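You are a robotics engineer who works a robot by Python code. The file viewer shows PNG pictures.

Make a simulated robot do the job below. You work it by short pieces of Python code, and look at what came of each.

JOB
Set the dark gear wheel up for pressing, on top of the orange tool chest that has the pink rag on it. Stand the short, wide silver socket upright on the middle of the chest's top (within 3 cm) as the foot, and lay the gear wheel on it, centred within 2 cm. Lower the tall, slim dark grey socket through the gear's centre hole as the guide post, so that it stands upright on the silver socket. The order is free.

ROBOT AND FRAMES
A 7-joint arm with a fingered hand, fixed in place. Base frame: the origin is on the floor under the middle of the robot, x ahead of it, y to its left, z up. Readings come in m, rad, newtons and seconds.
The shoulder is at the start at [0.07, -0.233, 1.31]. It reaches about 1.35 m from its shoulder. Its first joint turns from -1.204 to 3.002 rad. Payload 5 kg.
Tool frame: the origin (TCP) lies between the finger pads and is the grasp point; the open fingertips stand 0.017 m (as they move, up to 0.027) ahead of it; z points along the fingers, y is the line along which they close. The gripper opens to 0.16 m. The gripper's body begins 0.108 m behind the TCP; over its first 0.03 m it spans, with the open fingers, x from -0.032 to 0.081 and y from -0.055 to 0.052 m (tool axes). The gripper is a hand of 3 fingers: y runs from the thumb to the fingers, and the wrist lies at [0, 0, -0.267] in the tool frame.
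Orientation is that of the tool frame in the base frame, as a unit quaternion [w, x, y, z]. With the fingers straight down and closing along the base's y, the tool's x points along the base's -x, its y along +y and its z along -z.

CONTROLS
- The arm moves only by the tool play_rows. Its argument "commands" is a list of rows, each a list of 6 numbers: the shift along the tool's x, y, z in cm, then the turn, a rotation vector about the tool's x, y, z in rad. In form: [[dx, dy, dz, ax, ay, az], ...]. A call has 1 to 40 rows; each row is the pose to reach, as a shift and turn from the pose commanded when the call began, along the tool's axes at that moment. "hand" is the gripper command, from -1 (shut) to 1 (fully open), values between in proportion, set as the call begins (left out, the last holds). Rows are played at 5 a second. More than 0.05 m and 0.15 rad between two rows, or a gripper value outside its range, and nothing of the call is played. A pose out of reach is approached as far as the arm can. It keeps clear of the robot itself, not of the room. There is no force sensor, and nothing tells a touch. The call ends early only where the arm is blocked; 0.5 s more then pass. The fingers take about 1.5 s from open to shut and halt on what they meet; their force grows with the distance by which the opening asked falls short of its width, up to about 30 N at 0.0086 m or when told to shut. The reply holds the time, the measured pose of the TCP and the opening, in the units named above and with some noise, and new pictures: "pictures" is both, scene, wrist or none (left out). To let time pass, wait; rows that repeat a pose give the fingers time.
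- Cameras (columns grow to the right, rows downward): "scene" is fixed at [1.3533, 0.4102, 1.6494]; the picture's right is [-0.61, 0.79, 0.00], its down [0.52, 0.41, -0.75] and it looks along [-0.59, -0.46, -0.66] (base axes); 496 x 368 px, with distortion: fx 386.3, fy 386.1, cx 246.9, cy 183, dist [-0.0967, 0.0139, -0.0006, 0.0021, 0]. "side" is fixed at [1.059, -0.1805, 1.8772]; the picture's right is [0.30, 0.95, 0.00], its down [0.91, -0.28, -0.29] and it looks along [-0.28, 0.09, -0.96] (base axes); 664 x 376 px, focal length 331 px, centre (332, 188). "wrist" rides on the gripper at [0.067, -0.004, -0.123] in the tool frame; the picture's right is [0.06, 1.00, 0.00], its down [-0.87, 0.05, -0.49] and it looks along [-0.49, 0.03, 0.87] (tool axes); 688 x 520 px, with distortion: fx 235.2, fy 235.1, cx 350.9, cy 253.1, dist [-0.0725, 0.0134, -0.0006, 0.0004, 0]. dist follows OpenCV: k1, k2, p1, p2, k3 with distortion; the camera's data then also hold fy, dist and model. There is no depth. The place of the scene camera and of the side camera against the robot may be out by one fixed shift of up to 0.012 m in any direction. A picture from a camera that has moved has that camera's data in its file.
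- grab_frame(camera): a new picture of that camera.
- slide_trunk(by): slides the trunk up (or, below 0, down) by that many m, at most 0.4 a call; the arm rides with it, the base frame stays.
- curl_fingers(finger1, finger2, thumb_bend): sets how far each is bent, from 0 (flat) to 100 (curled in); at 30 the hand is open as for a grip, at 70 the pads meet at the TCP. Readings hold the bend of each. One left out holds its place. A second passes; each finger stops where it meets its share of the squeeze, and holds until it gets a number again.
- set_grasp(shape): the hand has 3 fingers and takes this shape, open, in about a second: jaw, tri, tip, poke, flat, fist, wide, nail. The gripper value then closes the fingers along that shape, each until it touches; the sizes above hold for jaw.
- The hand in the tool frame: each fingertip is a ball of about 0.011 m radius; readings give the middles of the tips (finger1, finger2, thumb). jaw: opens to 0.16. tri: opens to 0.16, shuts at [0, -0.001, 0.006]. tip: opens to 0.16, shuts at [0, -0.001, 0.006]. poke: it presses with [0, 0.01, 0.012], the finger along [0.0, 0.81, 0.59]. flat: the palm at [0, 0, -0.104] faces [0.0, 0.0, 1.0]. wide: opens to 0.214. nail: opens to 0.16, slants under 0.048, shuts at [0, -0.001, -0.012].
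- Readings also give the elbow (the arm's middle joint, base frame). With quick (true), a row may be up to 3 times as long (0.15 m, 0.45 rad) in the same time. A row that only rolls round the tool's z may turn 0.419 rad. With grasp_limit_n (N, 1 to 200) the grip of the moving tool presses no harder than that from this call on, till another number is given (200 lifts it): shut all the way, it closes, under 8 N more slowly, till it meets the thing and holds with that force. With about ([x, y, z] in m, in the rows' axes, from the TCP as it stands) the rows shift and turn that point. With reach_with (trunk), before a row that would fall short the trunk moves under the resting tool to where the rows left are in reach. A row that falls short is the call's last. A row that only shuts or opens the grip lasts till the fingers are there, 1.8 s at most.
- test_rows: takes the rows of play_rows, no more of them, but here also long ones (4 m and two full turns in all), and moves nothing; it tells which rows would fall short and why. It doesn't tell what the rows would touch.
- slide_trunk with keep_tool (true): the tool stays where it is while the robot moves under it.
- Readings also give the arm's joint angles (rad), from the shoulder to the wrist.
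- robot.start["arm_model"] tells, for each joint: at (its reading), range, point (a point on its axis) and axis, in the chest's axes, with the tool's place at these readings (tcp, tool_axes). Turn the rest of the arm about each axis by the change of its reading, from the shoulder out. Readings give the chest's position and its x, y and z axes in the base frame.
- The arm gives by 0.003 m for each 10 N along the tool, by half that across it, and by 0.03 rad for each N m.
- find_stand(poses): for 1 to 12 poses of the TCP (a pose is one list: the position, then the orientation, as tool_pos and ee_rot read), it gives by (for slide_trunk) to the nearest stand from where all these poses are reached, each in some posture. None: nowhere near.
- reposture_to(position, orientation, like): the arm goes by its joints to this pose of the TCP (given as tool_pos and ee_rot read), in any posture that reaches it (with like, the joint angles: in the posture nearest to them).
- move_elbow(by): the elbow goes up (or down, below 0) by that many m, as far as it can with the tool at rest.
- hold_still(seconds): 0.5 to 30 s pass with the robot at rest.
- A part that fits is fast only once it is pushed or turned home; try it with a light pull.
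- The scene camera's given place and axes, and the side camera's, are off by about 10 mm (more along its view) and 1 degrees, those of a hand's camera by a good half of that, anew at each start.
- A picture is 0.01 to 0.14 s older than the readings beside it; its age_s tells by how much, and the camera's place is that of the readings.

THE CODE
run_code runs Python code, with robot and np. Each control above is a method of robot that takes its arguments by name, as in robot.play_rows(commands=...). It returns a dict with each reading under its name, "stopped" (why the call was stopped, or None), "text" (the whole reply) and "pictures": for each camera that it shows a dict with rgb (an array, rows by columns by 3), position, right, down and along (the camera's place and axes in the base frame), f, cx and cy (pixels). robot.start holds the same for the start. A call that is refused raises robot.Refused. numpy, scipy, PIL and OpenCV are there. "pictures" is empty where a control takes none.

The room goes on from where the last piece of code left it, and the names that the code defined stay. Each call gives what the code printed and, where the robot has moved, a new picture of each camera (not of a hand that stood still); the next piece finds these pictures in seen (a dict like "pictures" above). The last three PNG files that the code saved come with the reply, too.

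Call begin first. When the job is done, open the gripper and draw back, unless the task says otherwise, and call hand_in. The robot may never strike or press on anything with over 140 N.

Request:
begin()

```text
The code runs in /workdir/runs/start0.
clock: 0.0
tool_pos: [0.6089, 0.3327, 1.1163]
ee_rot: [-0.001, 0.0, 1.0, 0.001]
grip_width: 0.1601
shape: jaw
bend: [30.0, 30.0, 30.0]
fingertips: [[0.0151, 0.0898, 0.0072], [-0.0146, 0.0904, 0.0071], [0.0007, -0.0923, 0.0054]]
joint angles: [1.939, -0.176, -1.628, 1.531, -1.461, 0.365, 1.717]
elbow: [0.5786, -0.0979, 1.5028]
trunk travel left (down, up): [-0.7, 0.24]
chest position: [0.0052, -0.0006, 1.3095]
chest axes: [[1.0, -0.0002, -0.0046], [0.0002, 1.0, 0.0002], [0.0046, -0.0002, 1.0]]
at 0 s; pictures: scene, wrist, side
```

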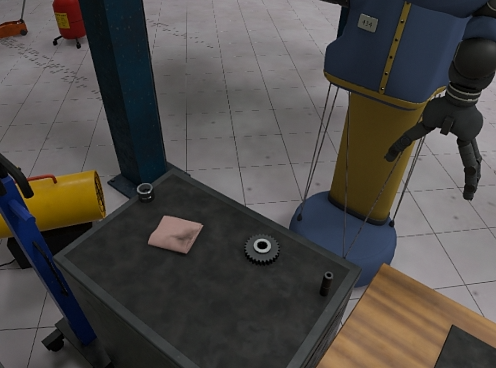

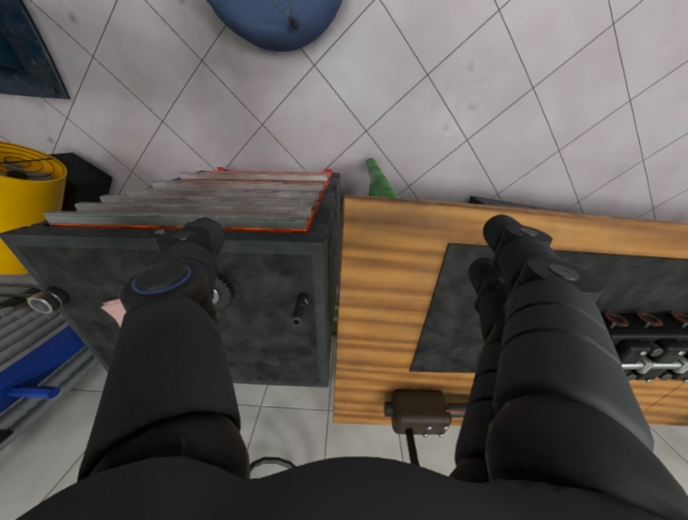

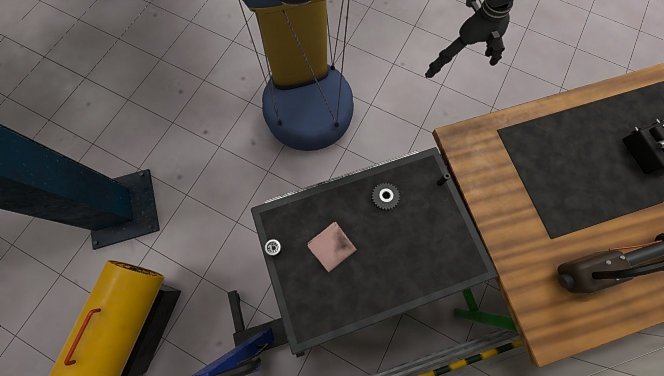

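```python
import numpy as np, cv2, json
from PIL import Image
s=robot.start
for k,v in s.items():
    if k=='pictures':
        for c,p in v.items():
            print(c,{a:(b if a!='rgb' else b.shape) for a,b in p.items()})
    else: print(k,v)
P=s['pictures']
def up(rgb,box,k,name):
    x0,y0,x1,y1=box
    im=Image.fromarray(np.asarray(rgb).astype(np.uint8)).crop(box).resize(((x1-x0)*k,(y1-y0)*k),Image.BICUBIC)
    im.save(name)
up(P['scene']['rgb'],(40,150,380,368),4,'a.png')
up(P['side']['rgb'],(235,130,515,370),4,'b.png')
up(P['wrist']['rgb'],(0,150,360,400),4,'c.png')
```

```text
stopped None
text clock: 0.0
tool_pos: [0.6089, 0.3327, 1.1163]
ee_rot: [-0.001, 0.0, 1.0, 0.001]
grip_width: 0.1601
shape: jaw
bend: [30.0, 30.0, 30.0]
fingertips: [[0.0151, 0.0898, 0.0072], [-0.0146, 0.0904, 0.0071], [0.0007, -0.0923, 0.0054]]
joint angles: [1.939, -0.176, -1.628, 1.531, -1.461, 0.365, 1.717]
elbow: [0.5786, -0.0979, 1.5028]
trunk travel left (down, up): [-0.7, 0.24]
chest position: [0.0052, -0.0006, 1.3095]
chest axes: [[1.0, -0.0002, -0.0046], [0.0002, 1.0, 0.0002], [0.0046, -0.0002, 1.0]]
clock 0.0
tool_pos [0.6089, 0.3327, 1.1163]
ee_rot [-0.001, 0.0, 1.0, 0.001]
grip_width 0.1601
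shape jaw
bend [30.0, 30.0, 30.0]
fingertips [[0.0151, 0.0898, 0.0072], [-0.0146, 0.0904, 0.0071], [0.0007, -0.0923, 0.0054]]
joint angles [1.939, -0.176, -1.628, 1.531, -1.461, 0.365, 1.717]
elbow [0.5786, -0.0979, 1.5028]
trunk travel left (down, up) [-0.7, 0.24]
chest position [0.0052, -0.0006, 1.3095]
chest axes [[1.0, -0.0002, -0.0046], [0.0002, 1.0, 0.0002], [0.0046, -0.0002, 1.0]]
scene {'position': array([1.3533, 0.4102, 1.6494]), 'right': array([-0.6147,  0.7888,  0.    ]), 'down': array([ 0.5211,  0.4061, -0.7507]), 'along': array([-0.5921, -0.4614, -0.6606]), 'f': 386.3, 'cx': 246.9, 'cy': 183.0, 'fy': 386.1, 'dist': array([-0.0967,  0.0139, -0.0006,  0.0021,  0.    ]), 'model': 'radial', 'age_s': 0.048, 'rgb': (368, 496, 3)}
wrist {'position': array([0.5423, 0.3271, 1.2406]), 'right': array([-6.36e-02,  9.98e-01,  9.00e-04]), 'down': array([0.8702, 0.0551, 0.4897]), 'along': array([ 0.4886,  0.0319, -0.8719]), 'f': 235.2, 'cx': 350.9, 'cy': 253.1, 'fy': 235.1, 'dist': array([-0.0725,  0.0134, -0.0006,  0.0004,  0.    ]), 'model': 'radial', 'age_s': 0.04, 'rgb': (520, 688, 3)}
side {'position': array([ 1.059 , -0.1805,  1.8772]), 'right': array([0.2966, 0.955 , 0.    ]), 'down': array([ 0.9143, -0.2839, -0.2889]), 'along': array([-0.2759,  0.0857, -0.9574]), 'f': 330.6, 'cx': 332.0, 'cy': 188.0, 'age_s': 0.029, 'rgb': (376, 664, 3)}
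arm_model {'at': [1.93993, -0.1768, -1.62787, 1.53118, -1.46119, 0.36408, 1.71793], 'range': [[-1.15192, 2.96706], [-0.40143, 2.56563], [-2.56563, 2.56563], [0.03491, 2.51327], [-1.46608, 1.46608], [-2.00713, 2.00713], [-3.00197, 3.00197]], 'point': [[0.064, -0.1451, 0.0009], [0.064, -0.233, 0.0009], [0.2184, -0.2033, 0.0614], [0.5733, -0.0971, 0.1982], [0.563, 0.3276, 0.1682], [0.5969, 0.3325, 0.0804], [0.5973, 0.3325, 0.0254]], 'axis': [[0.0, -1.0, 0.0002], [0.365, -0.0001, -0.931], [0.9165, 0.176, 0.3593], [-0.3738, 0.0564, 0.9258], [0.9214, 0.137, 0.3637], [-0.1465, 0.9892, -0.0013], [0.0082, -0.0001, -1.0]], 'slides': [False, False, False, False, False, False, False], 'tcp': [0.599, 0.3324, -0.1863], 'tool_axes': [[-1.0, 0.0, -0.0082], [0.0, 1.0, -0.0001], [0.0082, -0.0001, -1.0]]}
at 0 s; pictures: a.png, b.png, c.png
```

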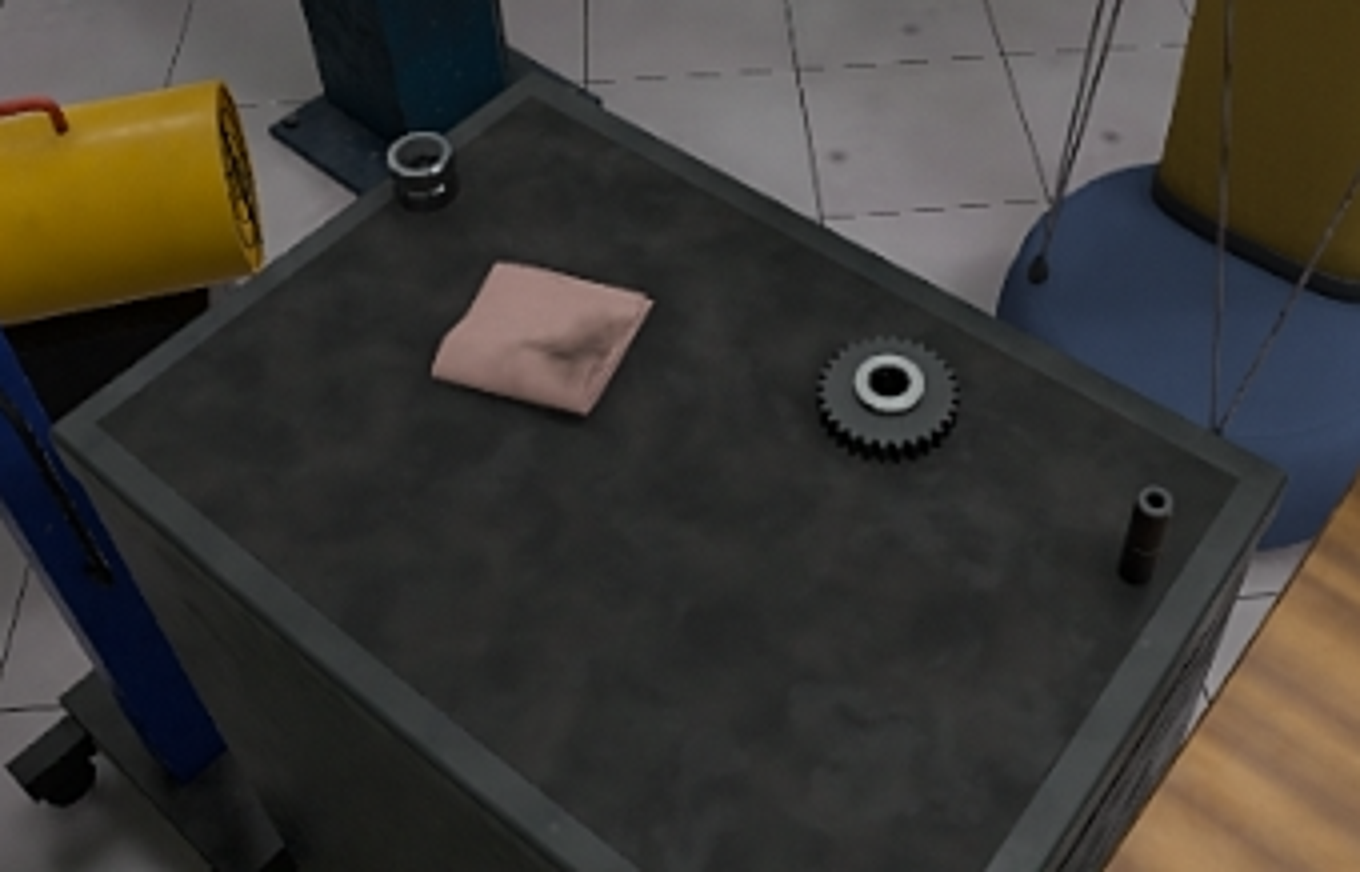

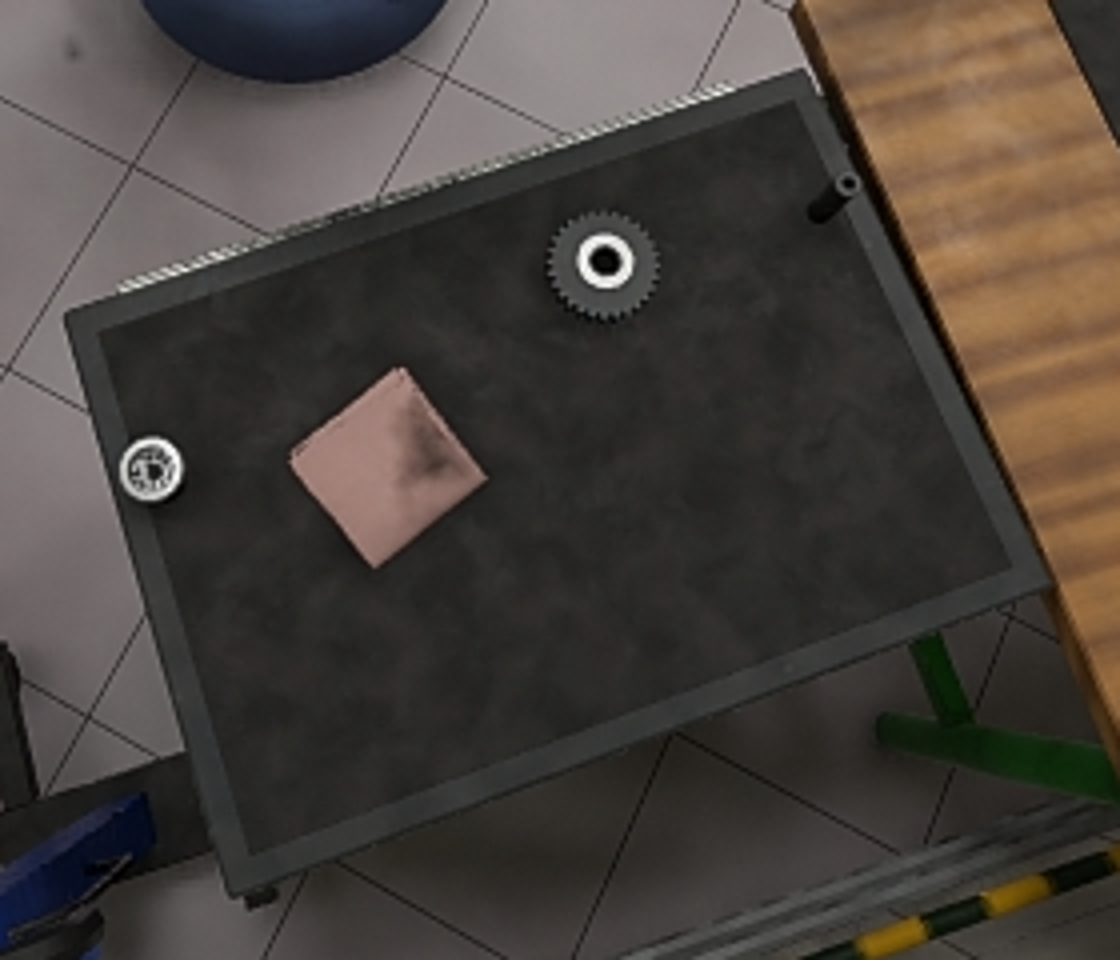

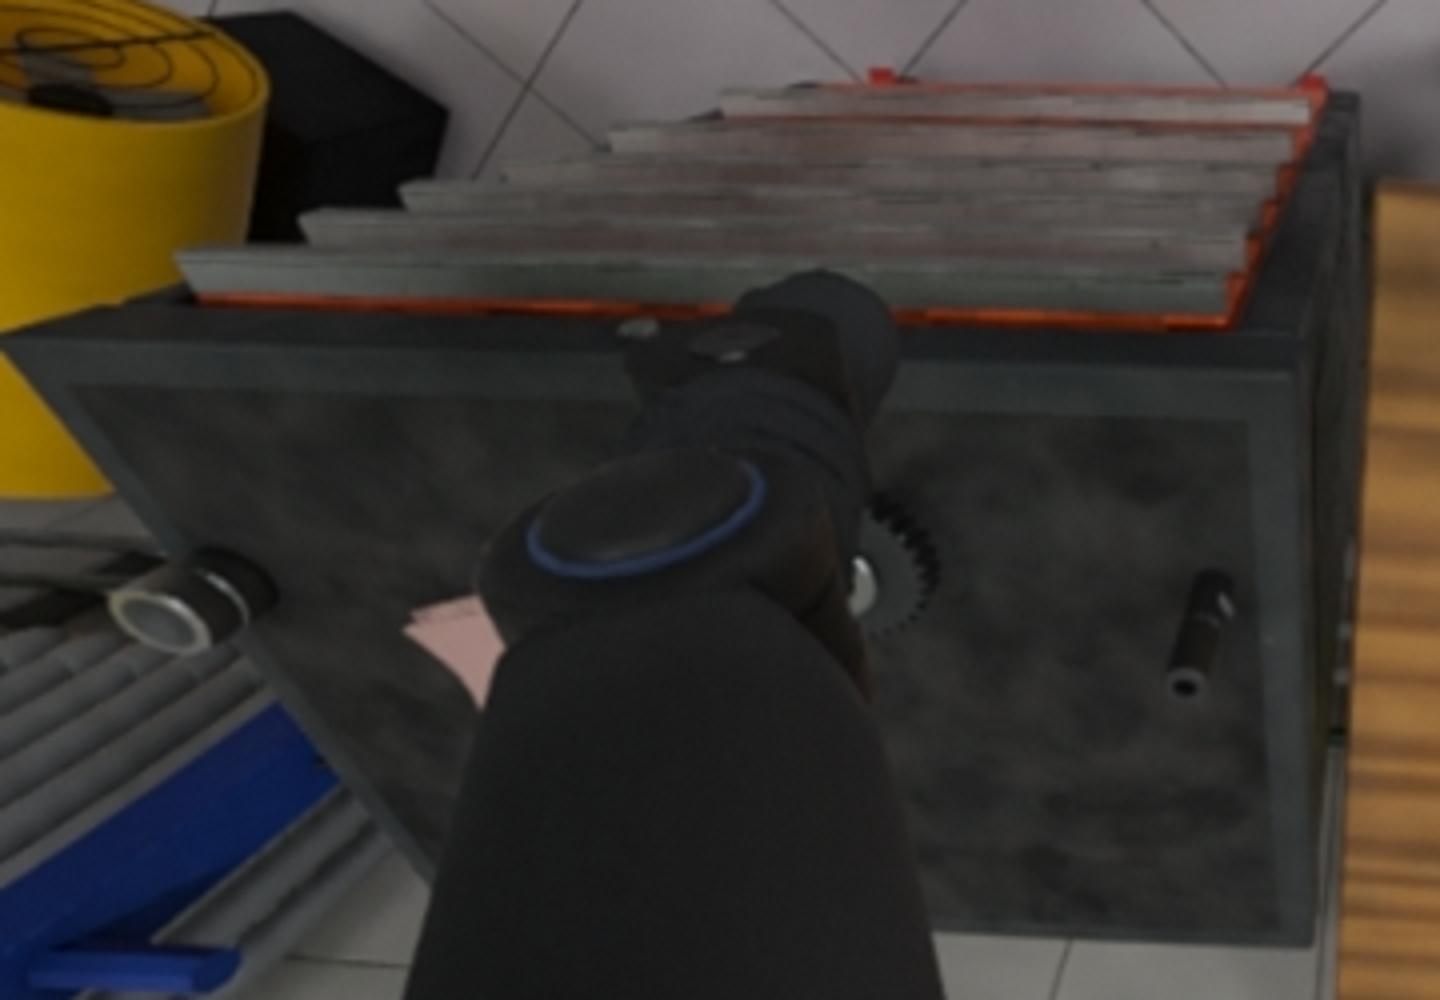

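```python
from scipy.spatial.transform import Rotation as Rot
from scipy.optimize import least_squares
def KD(c):
    K=np.array([[c['f'],0,c['cx']],[0,c.get('fy',c['f']),c['cy']],[0,0,1.]])
    D=np.array(c.get('dist',np.zeros(5)),float)
    return K,D
def CR(c): 
    M=np.array([c['right'],c['down'],c['along']],float)
    u,_,vt=np.linalg.svd(M); return u@vt
def ray(c,uv):
    K,D=KD(c)
    n=cv2.undistortPointsIter(np.array([[uv]],float),K,D,None,None,(3,100,1e-10))[0,0]
    d=CR(c).T@np.array([n[0],n[1],1]); return np.array(c['position'],float),d/np.linalg.norm(d)
def proj(c,X):
    K,D=KD(c); X=np.atleast_2d(np.array(X,float))
    Y=(X-c['position'])@CR(c).T
    return cv2.projectPoints(Y,np.zeros(3),np.zeros(3),K,D)[0][:,0,:]
def onz(c,uv,z):
    o,d=ray(c,uv); return o+d*(z-o[2])/d[2]
def tri(obs):
    A=np.zeros((3,3));b=np.zeros(3)
    R_=[ray(c,uv) for c,uv in obs]
    for o,d in R_:
        M=np.eye(3)-np.outer(d,d);A+=M;b+=M@o
    X=np.linalg.solve(A,b)
    return X,[round(float(np.linalg.norm(np.cross(X-o,d))),4) for o,d in R_]
np.set_printoptions(precision=4,suppress=True)
sc=lambda u,v:(P['scene'],(40+u/4,150+v/4))
sd=lambda u,v:(P['side'],(235+u/4,130+v/4))
wr=lambda u,v:(P['wrist'],(u/4,150+v/4))
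pts={'c_near_right':[sc(530,72),sd(66,315),wr(0,342)],
'c_near_left':[sc(1285,475),sd(806,70),wr(1298,372)],
'c_far_right':[sc(52,430),sd(230,895)],
'c_far_left':[sd(1052,585),wr(1312,945)],
'silver top':[sc(420,153),sd(151,468),wr(160,620)],
'gear top':[sc(889,381),sd(605,260)],
'dark top':[sc(1155,500),sd(848,183),wr(1186,684)],
'dark bottom':[sc(1135,573),sd(820,212),wr(1213,583)],
'rag':[sc(653,298),sd(401,367)],'rag2':[sc(587,415),sd(487,479)],'rag3':[sc(432,373),sd(376,568)],'rag4':[sc(497,263),sd(290,460),wr(404,630)]}
for k,o in pts.items(): print(k,*tri(o))
```

```text
c_near_right [ 0.7567 -0.3509  0.8715] [0.0117, 0.0025, 0.0102]
c_near_left [0.7343 0.2867 0.8656] [0.0039, 0.0038, 0.0057]
c_far_right [ 1.1924 -0.3347  0.8844] [0.001, 0.001]
c_far_left [1.1746 0.3013 0.867 ] [0.0036, 0.0036]
silver top [ 0.8974 -0.3114  0.91  ] [0.0095, 0.0026, 0.0082]
gear top [0.8463 0.0605 0.9009] [0.0025, 0.0025]
dark top [0.853  0.247  0.9408] [0.0029, 0.0037, 0.004]
dark bottom [0.8541 0.247  0.8704] [0.0025, 0.0028, 0.0038]
rag [ 0.8762 -0.1127  0.8862] [0.0028, 0.0028]
rag2 [ 0.9753 -0.0771  0.888 ] [0.003, 0.003]
rag3 [ 1.0135 -0.1752  0.8921] [0.0014, 0.0014]
rag4 [ 0.9194 -0.2134  0.8815] [0.0074, 0.0012, 0.0075]
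at 0 s; pictures: none, as the robot has not moved
```

```python
def q2R(q): return Rot.from_quat([q[1],q[2],q[3],q[0]]).as_matrix()
def R2q(R):
    x,y,z,w=Rot.from_matrix(R).as_quat(); return [float(w),float(x),float(y),float(z)]
R0=np.diag([-1.,1,-1])
def Rdown(yaw=0,pitch=0):
    # yaw about base z (deg); pitch>0 tips fingers forward (+x before yaw)
    return Rot.from_euler('z',yaw,degrees=True).as_matrix()@Rot.from_euler('y',-pitch,degrees=True).as_matrix()@R0
S={'p':np.array(s['tool_pos']),'R':q2R(s['ee_rot']),'last':s}
def mkrows(p,R,step=0.03,astep=0.1,p0=None,Rr=None):
    p0=S['p'] if p0 is None else p0; Rr=S['R'] if Rr is None else Rr
    d=Rr.T@(np.array(p)-p0); rv=Rot.from_matrix(Rr.T@R).as_rotvec()
    n=int(max(1,np.ceil(np.linalg.norm(d)/step),np.ceil(np.linalg.norm(rv)/astep)))
    return [list(map(float,np.r_[d*100*i/n,rv*i/n])) for i in range(1,n+1)]
def show(r):
    R=q2R(r['ee_rot'])
    print('t',r['clock'],'pos',r['tool_pos'],'err mm',np.round((np.array(r['tool_pos'])-S['p'])*1000,1),'rot err',np.round(Rot.from_matrix(R@S['R'].T).as_rotvec(),4),'w',r['grip_width'],'stop',r['stopped'])
    print('   J',r['joint angles'],'elbow',r['elbow'],'trunk',r['trunk travel left (down, up)'])
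def go(p,R=None,step=0.03,astep=0.1,hold=0,**kw):
    R=S['R'] if R is None else R
    rows=mkrows(p,R,step,astep); rows+= [rows[-1]]*hold
    assert len(rows)<=40,len(rows)
    r=robot.play_rows(commands=rows,**kw)
    S['p']=np.array(p,float);S['R']=R;S['last']=r
    show(r)
    if r['stopped'] or 'short' in r['text']: print(r['text'])
    return r
print(robot.test_rows(commands=mkrows([0.80,0.0,1.12],R0))['text'])
for yaw in (-60,-30,0,30,60,90):
    q=R2q(Rdown(yaw))
    print(yaw,robot.find_stand(poses=[[0.9,-0.31,0.89]+q,[0.96,-0.025,0.89]+q,[0.96,-0.025,1.1]+q,[0.85,0.25,0.92]+q,[0.85,0.06,0.88]+q])['text'])
```

```text
every row is in reach
fingertips at the last pose, as now bent (base frame): [[0.784, 0.089, 1.116], [0.814, 0.089, 1.116], [0.799, -0.093, 1.118]]
-60 by: 0.0
-30 by: 0.0
0 by: 0.0
30 by: 0.0
60 by: 0.0
90 by: 0.0
at 0 s; pictures: scene, wrist, side
```

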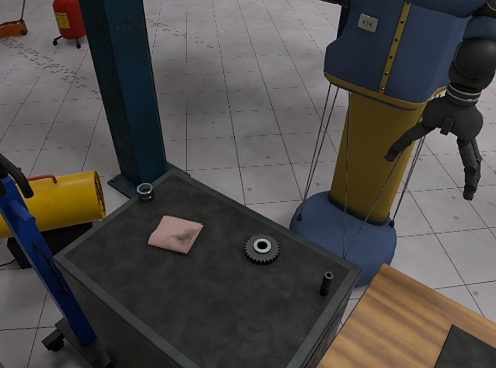

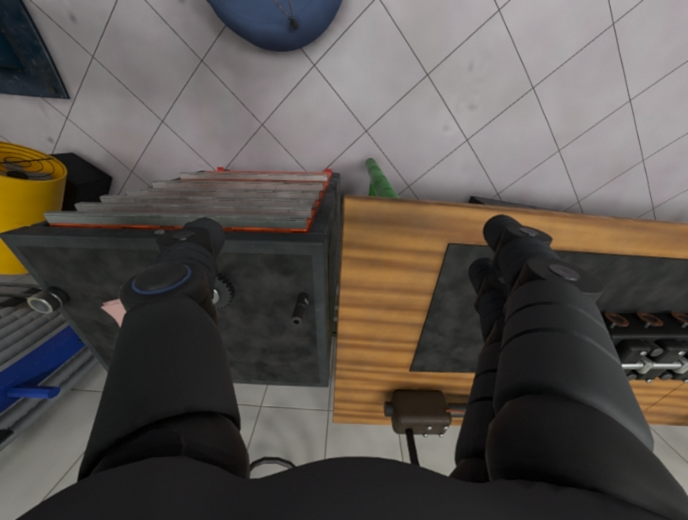

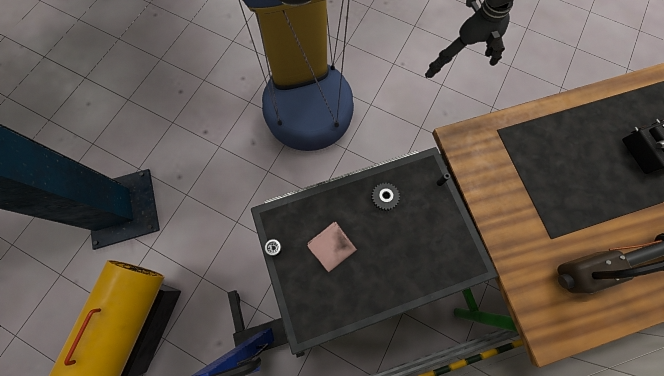

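```python
V=[]
def snap(tag=''):
    r=robot.hold_still(seconds=0.5)
    g=robot.grab_frame(camera='wrist')
    c=g['pictures']['wrist']
    c=dict(c); c['tag']=tag; c['tp']=np.array(g.get('tool_pos',r['tool_pos'])); c['tq']=g.get('ee_rot',r['ee_rot']); c['cp']=S['p'].copy(); c['cR']=S['R'].copy()
    V.append(c); print('view',len(V)-1,tag,c['position'],c['tp'])
    return c
r=go([0.87,0.247,1.08],R0)
c=snap('dark hi')
g=robot.grab_frame(camera='wrist'); print(g['text'], g.keys())
```

```text
t 3.2 pos [0.8696, 0.2459, 1.0832] err mm [-0.4 -1.1  3.2] rot err [ 0.002 -0.002  0.   ] w 0.1602 stop None
   J [2.004, -0.22, -2.121, 1.044, -1.21, 0.675, 1.272] elbow [0.5689, -0.0812, 1.521] trunk [-0.7, 0.24]
view 0 dark hi [0.8026 0.2425 1.206 ] [0.8697 0.2459 1.0829]
taken dict_keys(['stopped', 'text', 'taken', 'pictures'])
at 4 s; pictures: scene, wrist, side
```

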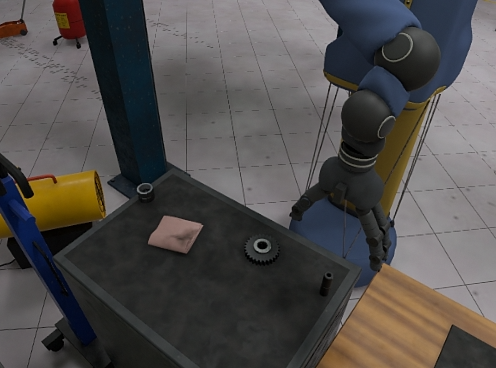

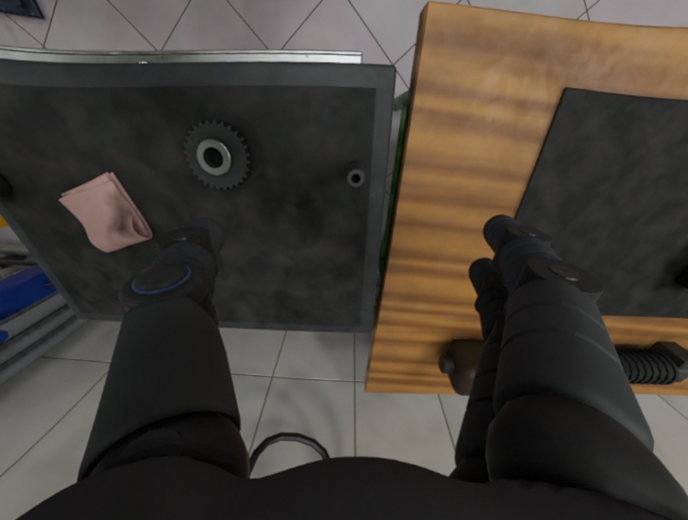

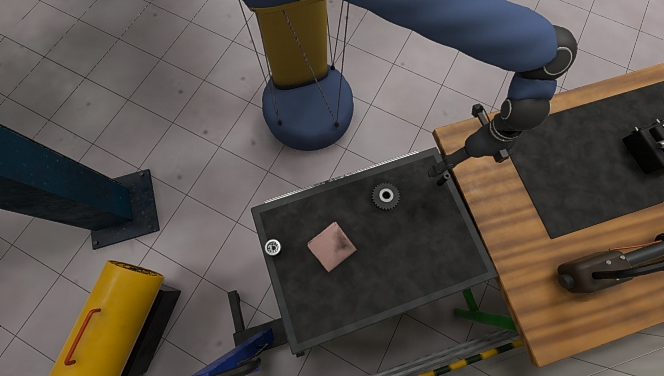

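```python
print('table',tri([(P['scene'],(383,264)),(P['side'],(433,130)),(V[0],(428,2))]))
go([0.87,0.15,1.02],R0); snap('between')
go([0.78,0.15,1.02],R0); snap('back')
go([0.88,0.06,1.0],R0); snap('gear')
def sheet(idx,name,k=1):
    ims=[np.asarray(V[i]['rgb']).astype(np.uint8) for i in idx]
    while len(ims)%2: ims.append(np.zeros_like(ims[0]))
    Image.fromarray(np.vstack([np.hstack(ims[i:i+2]) for i in range(0,len(ims),2)])).save(name)
sheet([1,2],'a.png')
```

```text
table (array([0.661 , 0.3186, 0.8333]), [0.0036, 0.0066, 0.0076])
t 5.2 pos [0.8688, 0.1494, 1.0223] err mm [-1.2 -0.6  2.3] rot err [ 0.002 -0.002  0.   ] w 0.1602 stop None
   J [1.963, -0.042, -2.119, 1.257, -1.145, 0.536, 1.306] elbow [0.5979, -0.1779, 1.5059] trunk [-0.7, 0.24]
view 1 between [0.8008 0.1434 1.1458] [0.8692 0.1478 1.0214]
t 7.2 pos [0.7792, 0.1472, 1.0231] err mm [-0.8 -2.8  3.1] rot err [ 0.002 -0.002  0.   ] w 0.1602 stop None
   J [1.988, 0.04, -2.032, 1.525, -1.148, 0.429, 1.482] elbow [0.5915, -0.225, 1.5223] trunk [-0.7, 0.24]
view 2 back [0.7133 0.1448 1.1458] [0.7792 0.1473 1.023 ]
t 9.3 pos [0.878, 0.0604, 1.0035] err mm [-2.   0.4  3.5] rot err [0.002 0.    0.   ] w 0.1602 stop None
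   J [1.96, 0.089, -2.152, 1.354, -1.114, 0.485, 1.264] elbow [0.5988, -0.2511, 1.5039] trunk [-0.7, 0.24]
view 3 gear [0.8105 0.0558 1.1257] [0.8781 0.0602 1.0031]
at 10 s; pictures: scene, wrist, side, a.png
```

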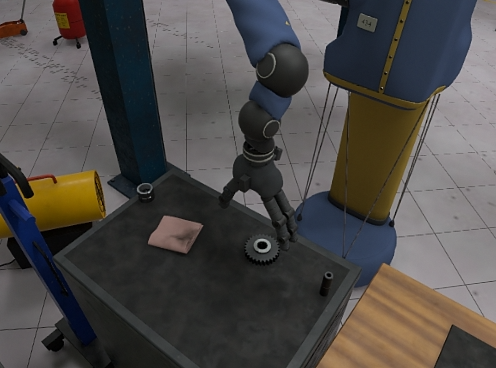

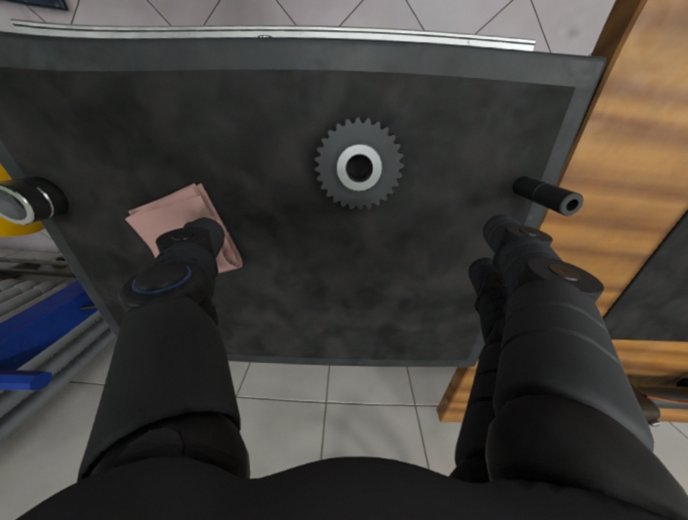

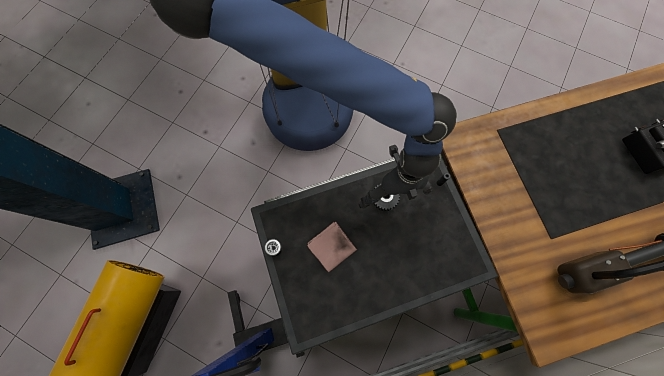

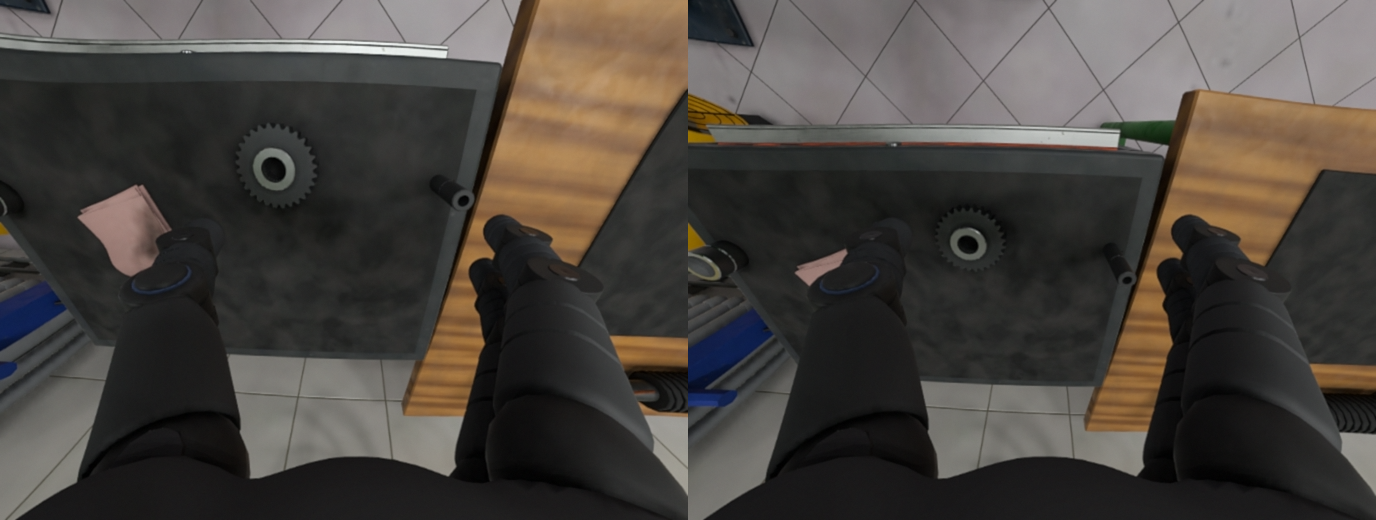

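```python
go([0.86,0.10,1.02],Rdown(45)); snap('gear yaw45')
go([0.86,0.10,1.02],Rdown(-45)); snap('gear yaw-45')
go([0.86,0.06,1.02],Rdown(-90)); snap('gear yaw-90')
go([0.93,-0.10,1.04],Rdown(0)); snap('mid')
go([0.92,-0.31,1.02],Rdown(0)); snap('silver')
sheet([4,5,6,7],'a.png')
```

```text
t 11.8 pos [0.8591, 0.0994, 1.0226] err mm [-0.9 -0.6  2.6] rot err [-0.0018 -0.0008  0.0005] w 0.1602 stop None
   J [2.051, 0.007, -2.248, 1.391, -0.984, 0.581, 0.606] elbow [0.5778, -0.2096, 1.5471] trunk [-0.7, 0.24]
view 4 gear yaw45 [0.8132 0.0498 1.1454] [0.8591 0.0996 1.0226]
t 16.1 pos [0.8591, 0.0994, 1.0231] err mm [-0.9 -0.6  3.1] rot err [-0.0041 -0.0048 -0.005 ] w 0.1602 stop None
   J [1.918, 0.073, -2.014, 1.34, -1.246, 0.421, 2.049] elbow [0.6042, -0.238, 1.4913] trunk [-0.7, 0.24]
view 5 gear yaw-45 [0.8082 0.144  1.1454] [0.8592 0.1002 1.0226]
t 18.7 pos [0.8578, 0.0595, 1.0243] err mm [-2.2 -0.5  4.3] rot err [-0.0028 -0.0057 -0.    ] w 0.1602 stop None
   J [1.895, 0.148, -1.958, 1.382, -1.3, 0.367, 2.793] elbow [0.606, -0.283, 1.4759] trunk [-0.7, 0.24]
view 6 gear yaw-90 [0.855  0.1269 1.1464] [0.8579 0.0593 1.0242]
t 22.8 pos [0.9301, -0.1008, 1.044] err mm [ 0.1 -0.8  4. ] rot err [0.004 0.    0.006] w 0.1602 stop None
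   J [2.009, 0.253, -2.222, 1.314, -1.154, 0.536, 1.031] elbow [0.5798, -0.3447, 1.5233] trunk [-0.7, 0.24]
view 7 mid [ 0.864  -0.1047  1.1666] [ 0.9301 -0.1008  1.044 ]
t 25.2 pos [0.9203, -0.3111, 1.0245] err mm [ 0.3 -1.1  4.5] rot err [ 0.006 -0.002  0.   ] w 0.1602 stop None
   J [2.016, 0.522, -2.265, 1.367, -1.19, 0.463, 0.798] elbow [0.5334, -0.4902, 1.5054] trunk [-0.7, 0.24]
view 8 silver [ 0.8526 -0.3148  1.1478] [ 0.9201 -0.311   1.0245]
at 26 s; pictures: scene, wrist, side, a.png
```

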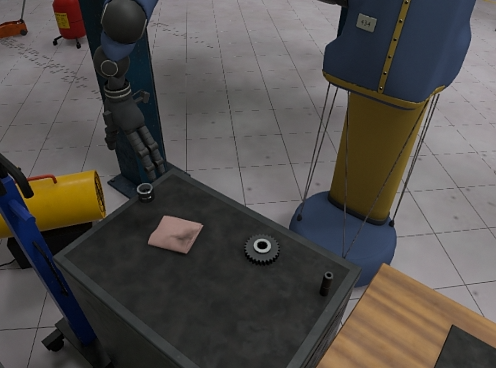

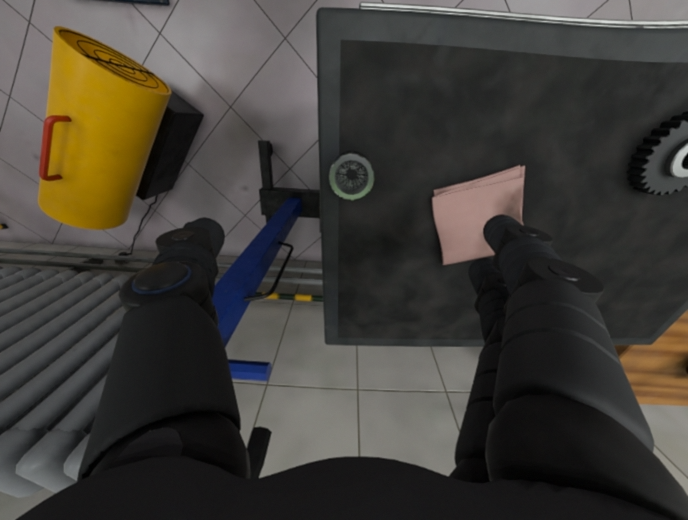

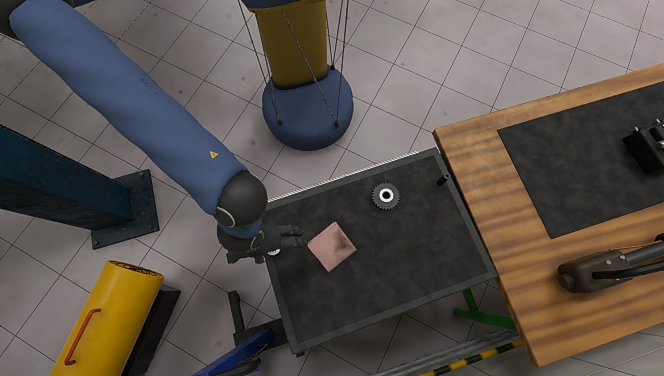

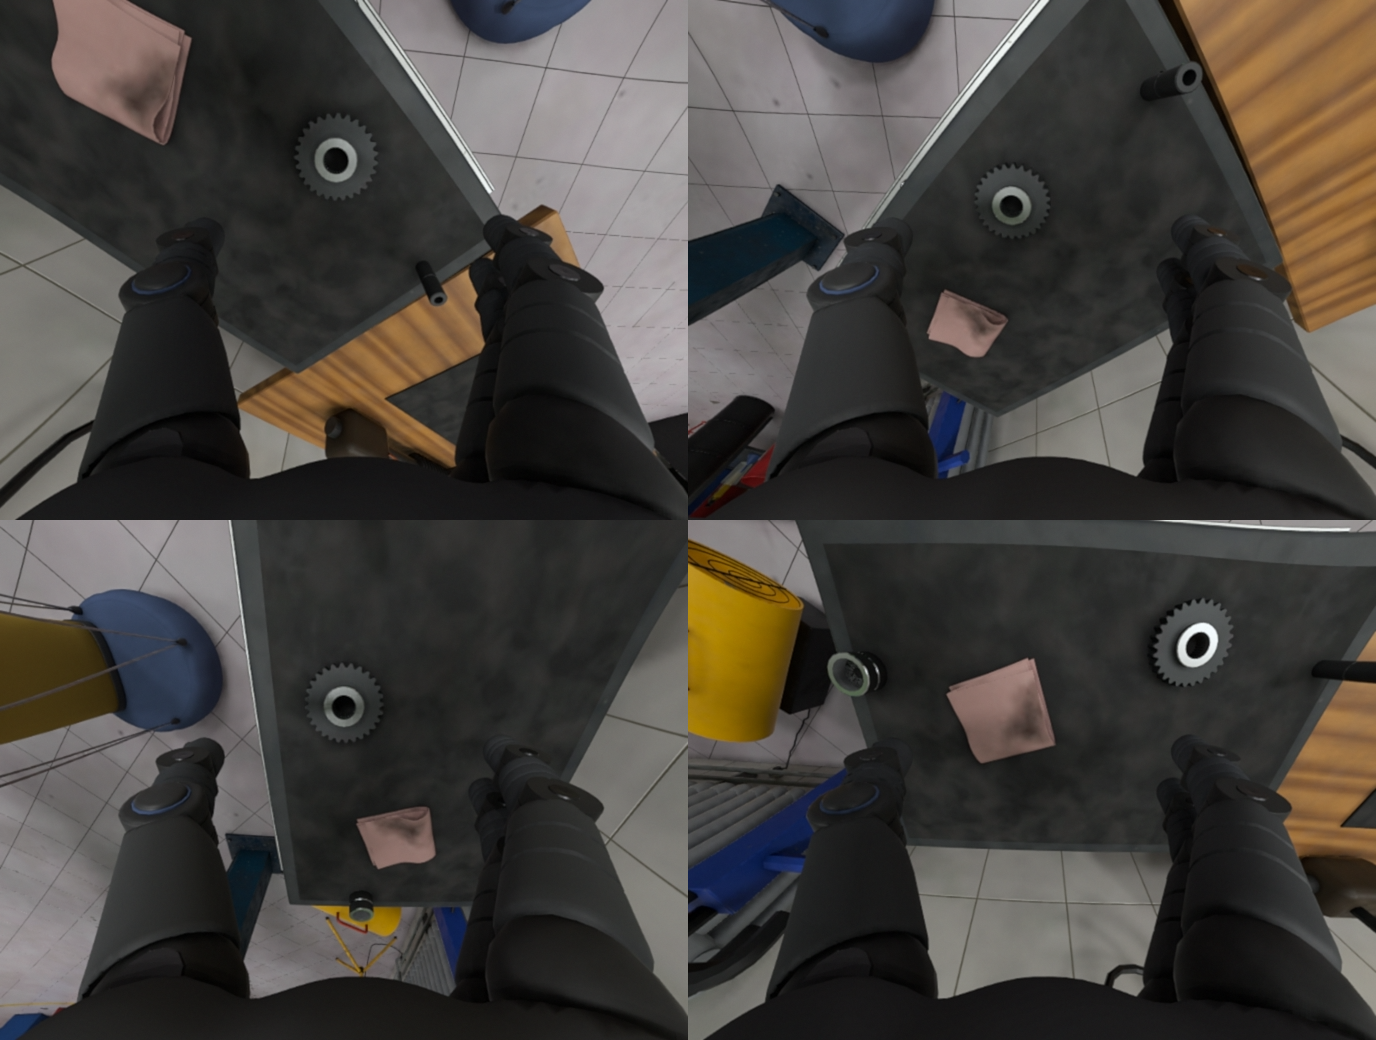

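```python
G={0:(213,157),1:(273,169),2:(280,244),3:(359,167),4:(336,160),5:(323,206),6:(343,186),7:(510,125)}
Dk={0:(356,179),1:(463,201),2:(438,278),3:(571,204),4:(438,298),5:(500,77)}
Sv={2:(16,267),6:(361,393),7:(162,154),8:(351,176)}
for n,o in (('gear',G),('dark',Dk),('silver',Sv)): print(n,*tri([(V[i],uv) for i,uv in o.items()]))
def crop(c,uv,h=40,k=5,gam=0.7):
    im=np.asarray(c['rgb']).astype(np.float32)
    M=np.array([[1/k,0,uv[0]-h],[0,1/k,uv[1]-h]])
    o=cv2.warpAffine(im,M,(2*h*k,2*h*k),flags=cv2.INTER_CUBIC|cv2.WARP_INVERSE_MAP)
    return (255*(np.clip(o,0,255)/255)**gam).astype(np.uint8)
def tile(ims,n,name):
    ims=list(ims)
    while len(ims)%n: ims.append(np.zeros_like(ims[0]))
    Image.fromarray(np.vstack([np.hstack(ims[i:i+n]) for i in range(0,len(ims),n)])).save(name)
tile([crop(V[i],uv,50,4) for i,uv in G.items()],4,'a.png')
tile([crop(V[i],uv,50,4) for i,uv in Dk.items()],3,'b.png')
tile([crop(V[i],uv,40,6) for i,uv in Sv.items()],2,'c.png')
```

```text
gear [0.8498 0.0652 0.8899] [0.001, 0.0016, 0.0013, 0.0015, 0.0025, 0.0015, 0.0021, 0.0017]
dark [0.8572 0.2506 0.9362] [0.0019, 0.0004, 0.0004, 0.001, 0.002, 0.0017]
silver [ 0.9029 -0.3109  0.9006] [0.0029, 0.0029, 0.0006, 0.0017]
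at 26 s; pictures: a.png, b.png, c.png
```

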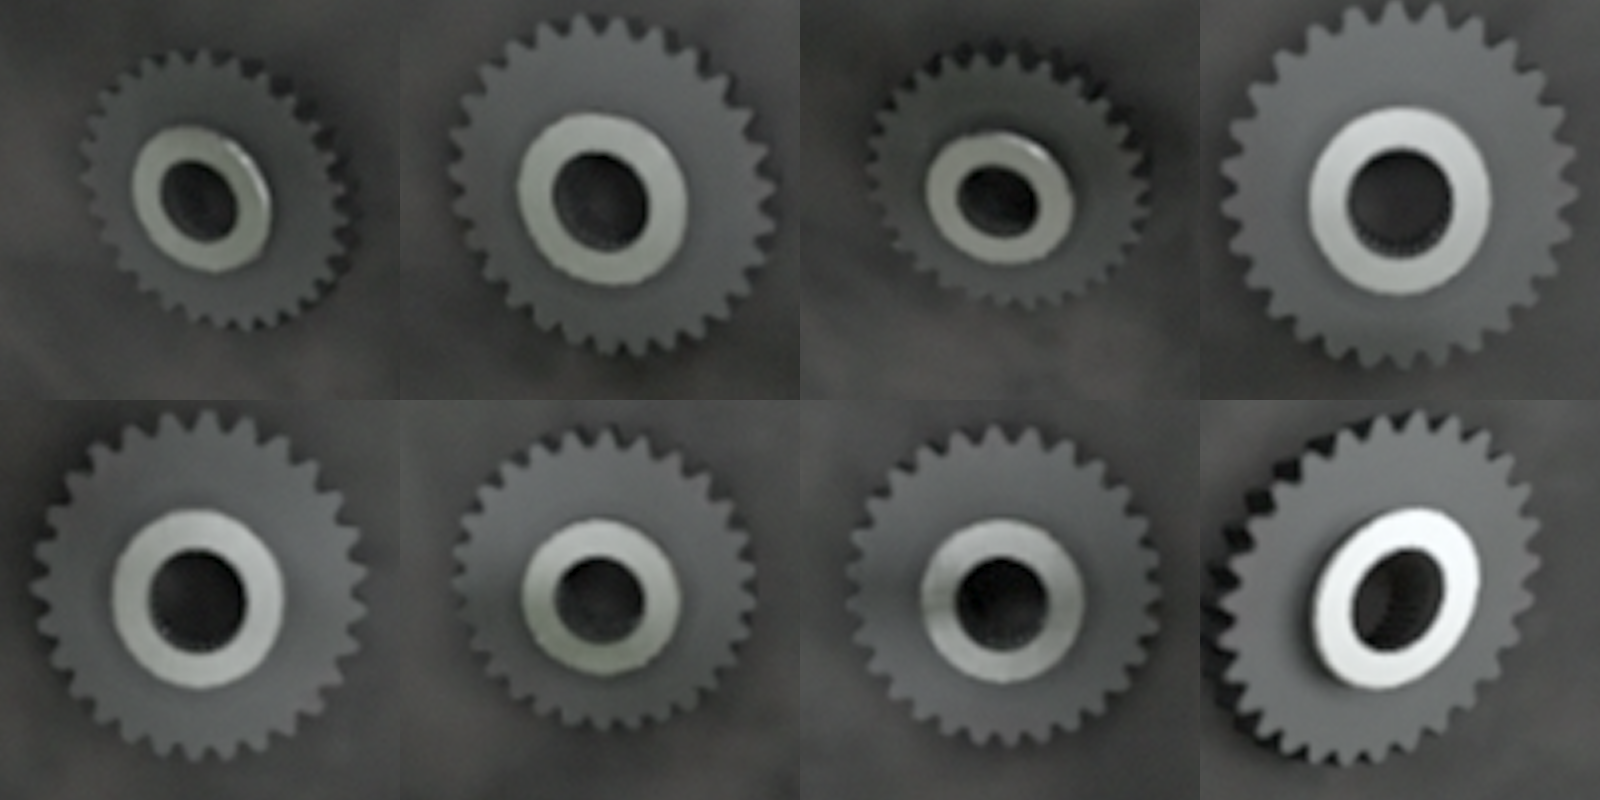

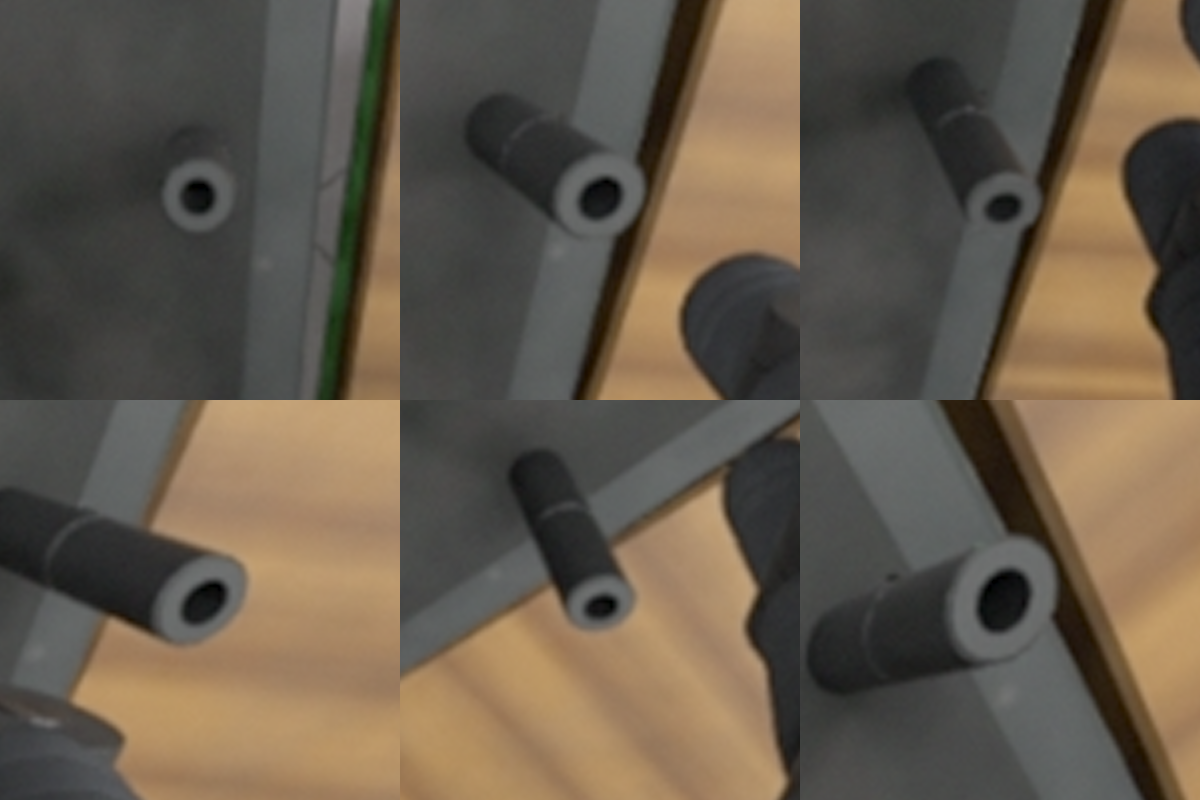

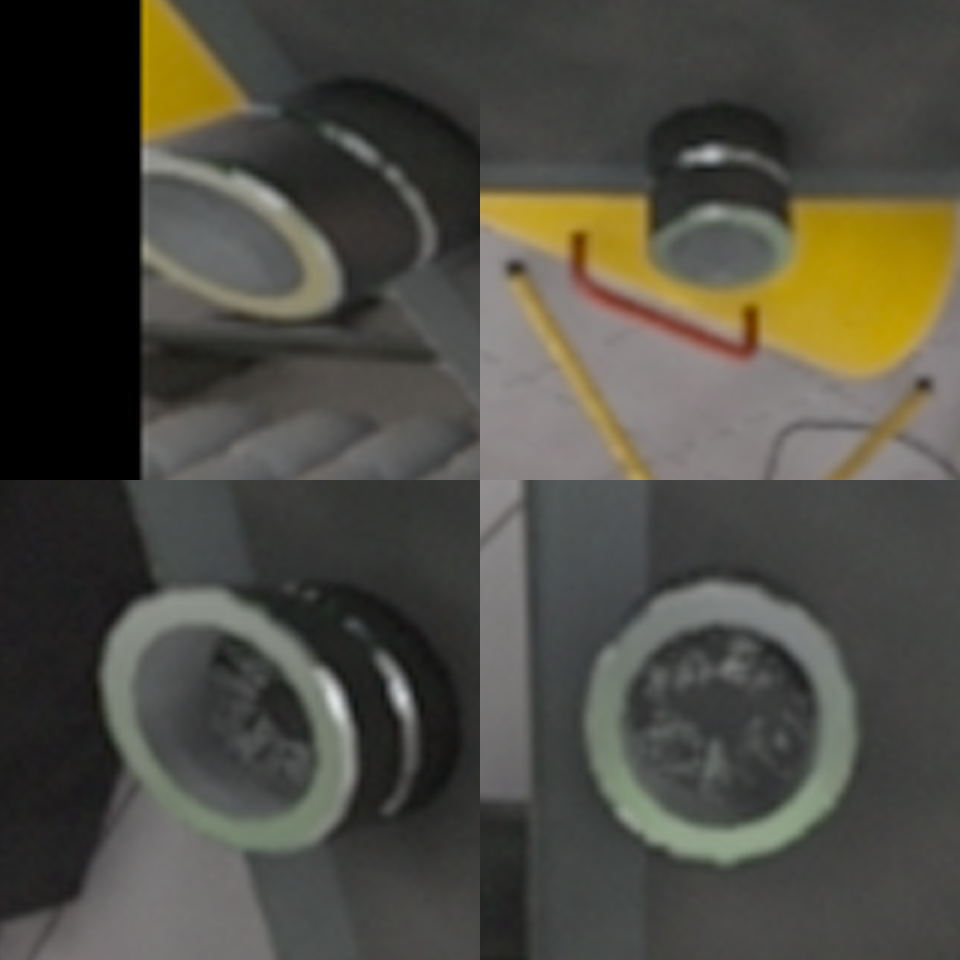

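```python
for i in range(6):
    r=robot.hold_still(seconds=0.5); g=robot.grab_frame(camera='wrist')['pictures']['wrist']
    print(r['tool_pos'],r['ee_rot'],g['position'],g['right'],g['along'],r['chest position'])
print(r['text'])
```

```text
[0.9202, -0.3106, 1.0246] [0.0, -0.001, 1.0, 0.0] [ 0.8527 -0.3143  1.1479] [-0.0636  0.998  -0.0002] [ 0.4909  0.0311 -0.8707] [0.0062, -0.0047, 1.3093]
[0.921, -0.3114, 1.0255] [0.0, -0.001, 1.0, 0.0] [ 0.8528 -0.3143  1.1479] [-0.0636  0.998  -0.0002] [ 0.4909  0.0311 -0.8707] [0.0062, -0.0047, 1.3093]
[0.921, -0.3115, 1.0255] [0.0, -0.001, 1.0, 0.0] [ 0.8528 -0.3143  1.1479] [-0.0636  0.998  -0.0002] [ 0.4909  0.0311 -0.8707] [0.0062, -0.0047, 1.3093]
[0.921, -0.3115, 1.0255] [0.0, -0.001, 1.0, 0.0] [ 0.8528 -0.3143  1.1478] [-0.0636  0.998  -0.0002] [ 0.4909  0.0311 -0.8707] [0.0062, -0.0047, 1.3093]
[0.921, -0.3115, 1.0255] [0.0, -0.001, 1.0, 0.0] [ 0.8528 -0.3143  1.1478] [-0.0636  0.998  -0.0002] [ 0.4909  0.0311 -0.8707] [0.0062, -0.0047, 1.3093]
[0.921, -0.3114, 1.0255] [0.0, -0.001, 1.0, 0.0] [ 0.8528 -0.3143  1.1478] [-0.0636  0.998  -0.0001] [ 0.4909  0.0311 -0.8707] [0.0062, -0.0047, 1.3093]
clock: 28.8
tool_pos: [0.921, -0.3114, 1.0255]
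ee_rot: [0.0, -0.001, 1.0, 0.0]
grip_width: 0.1602
shape: jaw
bend: [30.0, 30.0, 30.0]
fingertips: [[0.0154, 0.09, 0.0063], [-0.0152, 0.0898, 0.0061], [0.0007, -0.0923, 0.0054]]
joint angles: [2.016, 0.52, -2.265, 1.367, -1.19, 0.461, 0.799]
elbow: [0.534, -0.4849, 1.5044]
trunk travel left (down, up): [-0.7, 0.24]
chest position: [0.0062, -0.0047, 1.3093]
chest axes: [[1.0, 0.0, -0.0053], [0.0, 1.0, 0.0039], [0.0053, -0.0039, 1.0]]
at 29 s; pictures: scene, wrist, side
```

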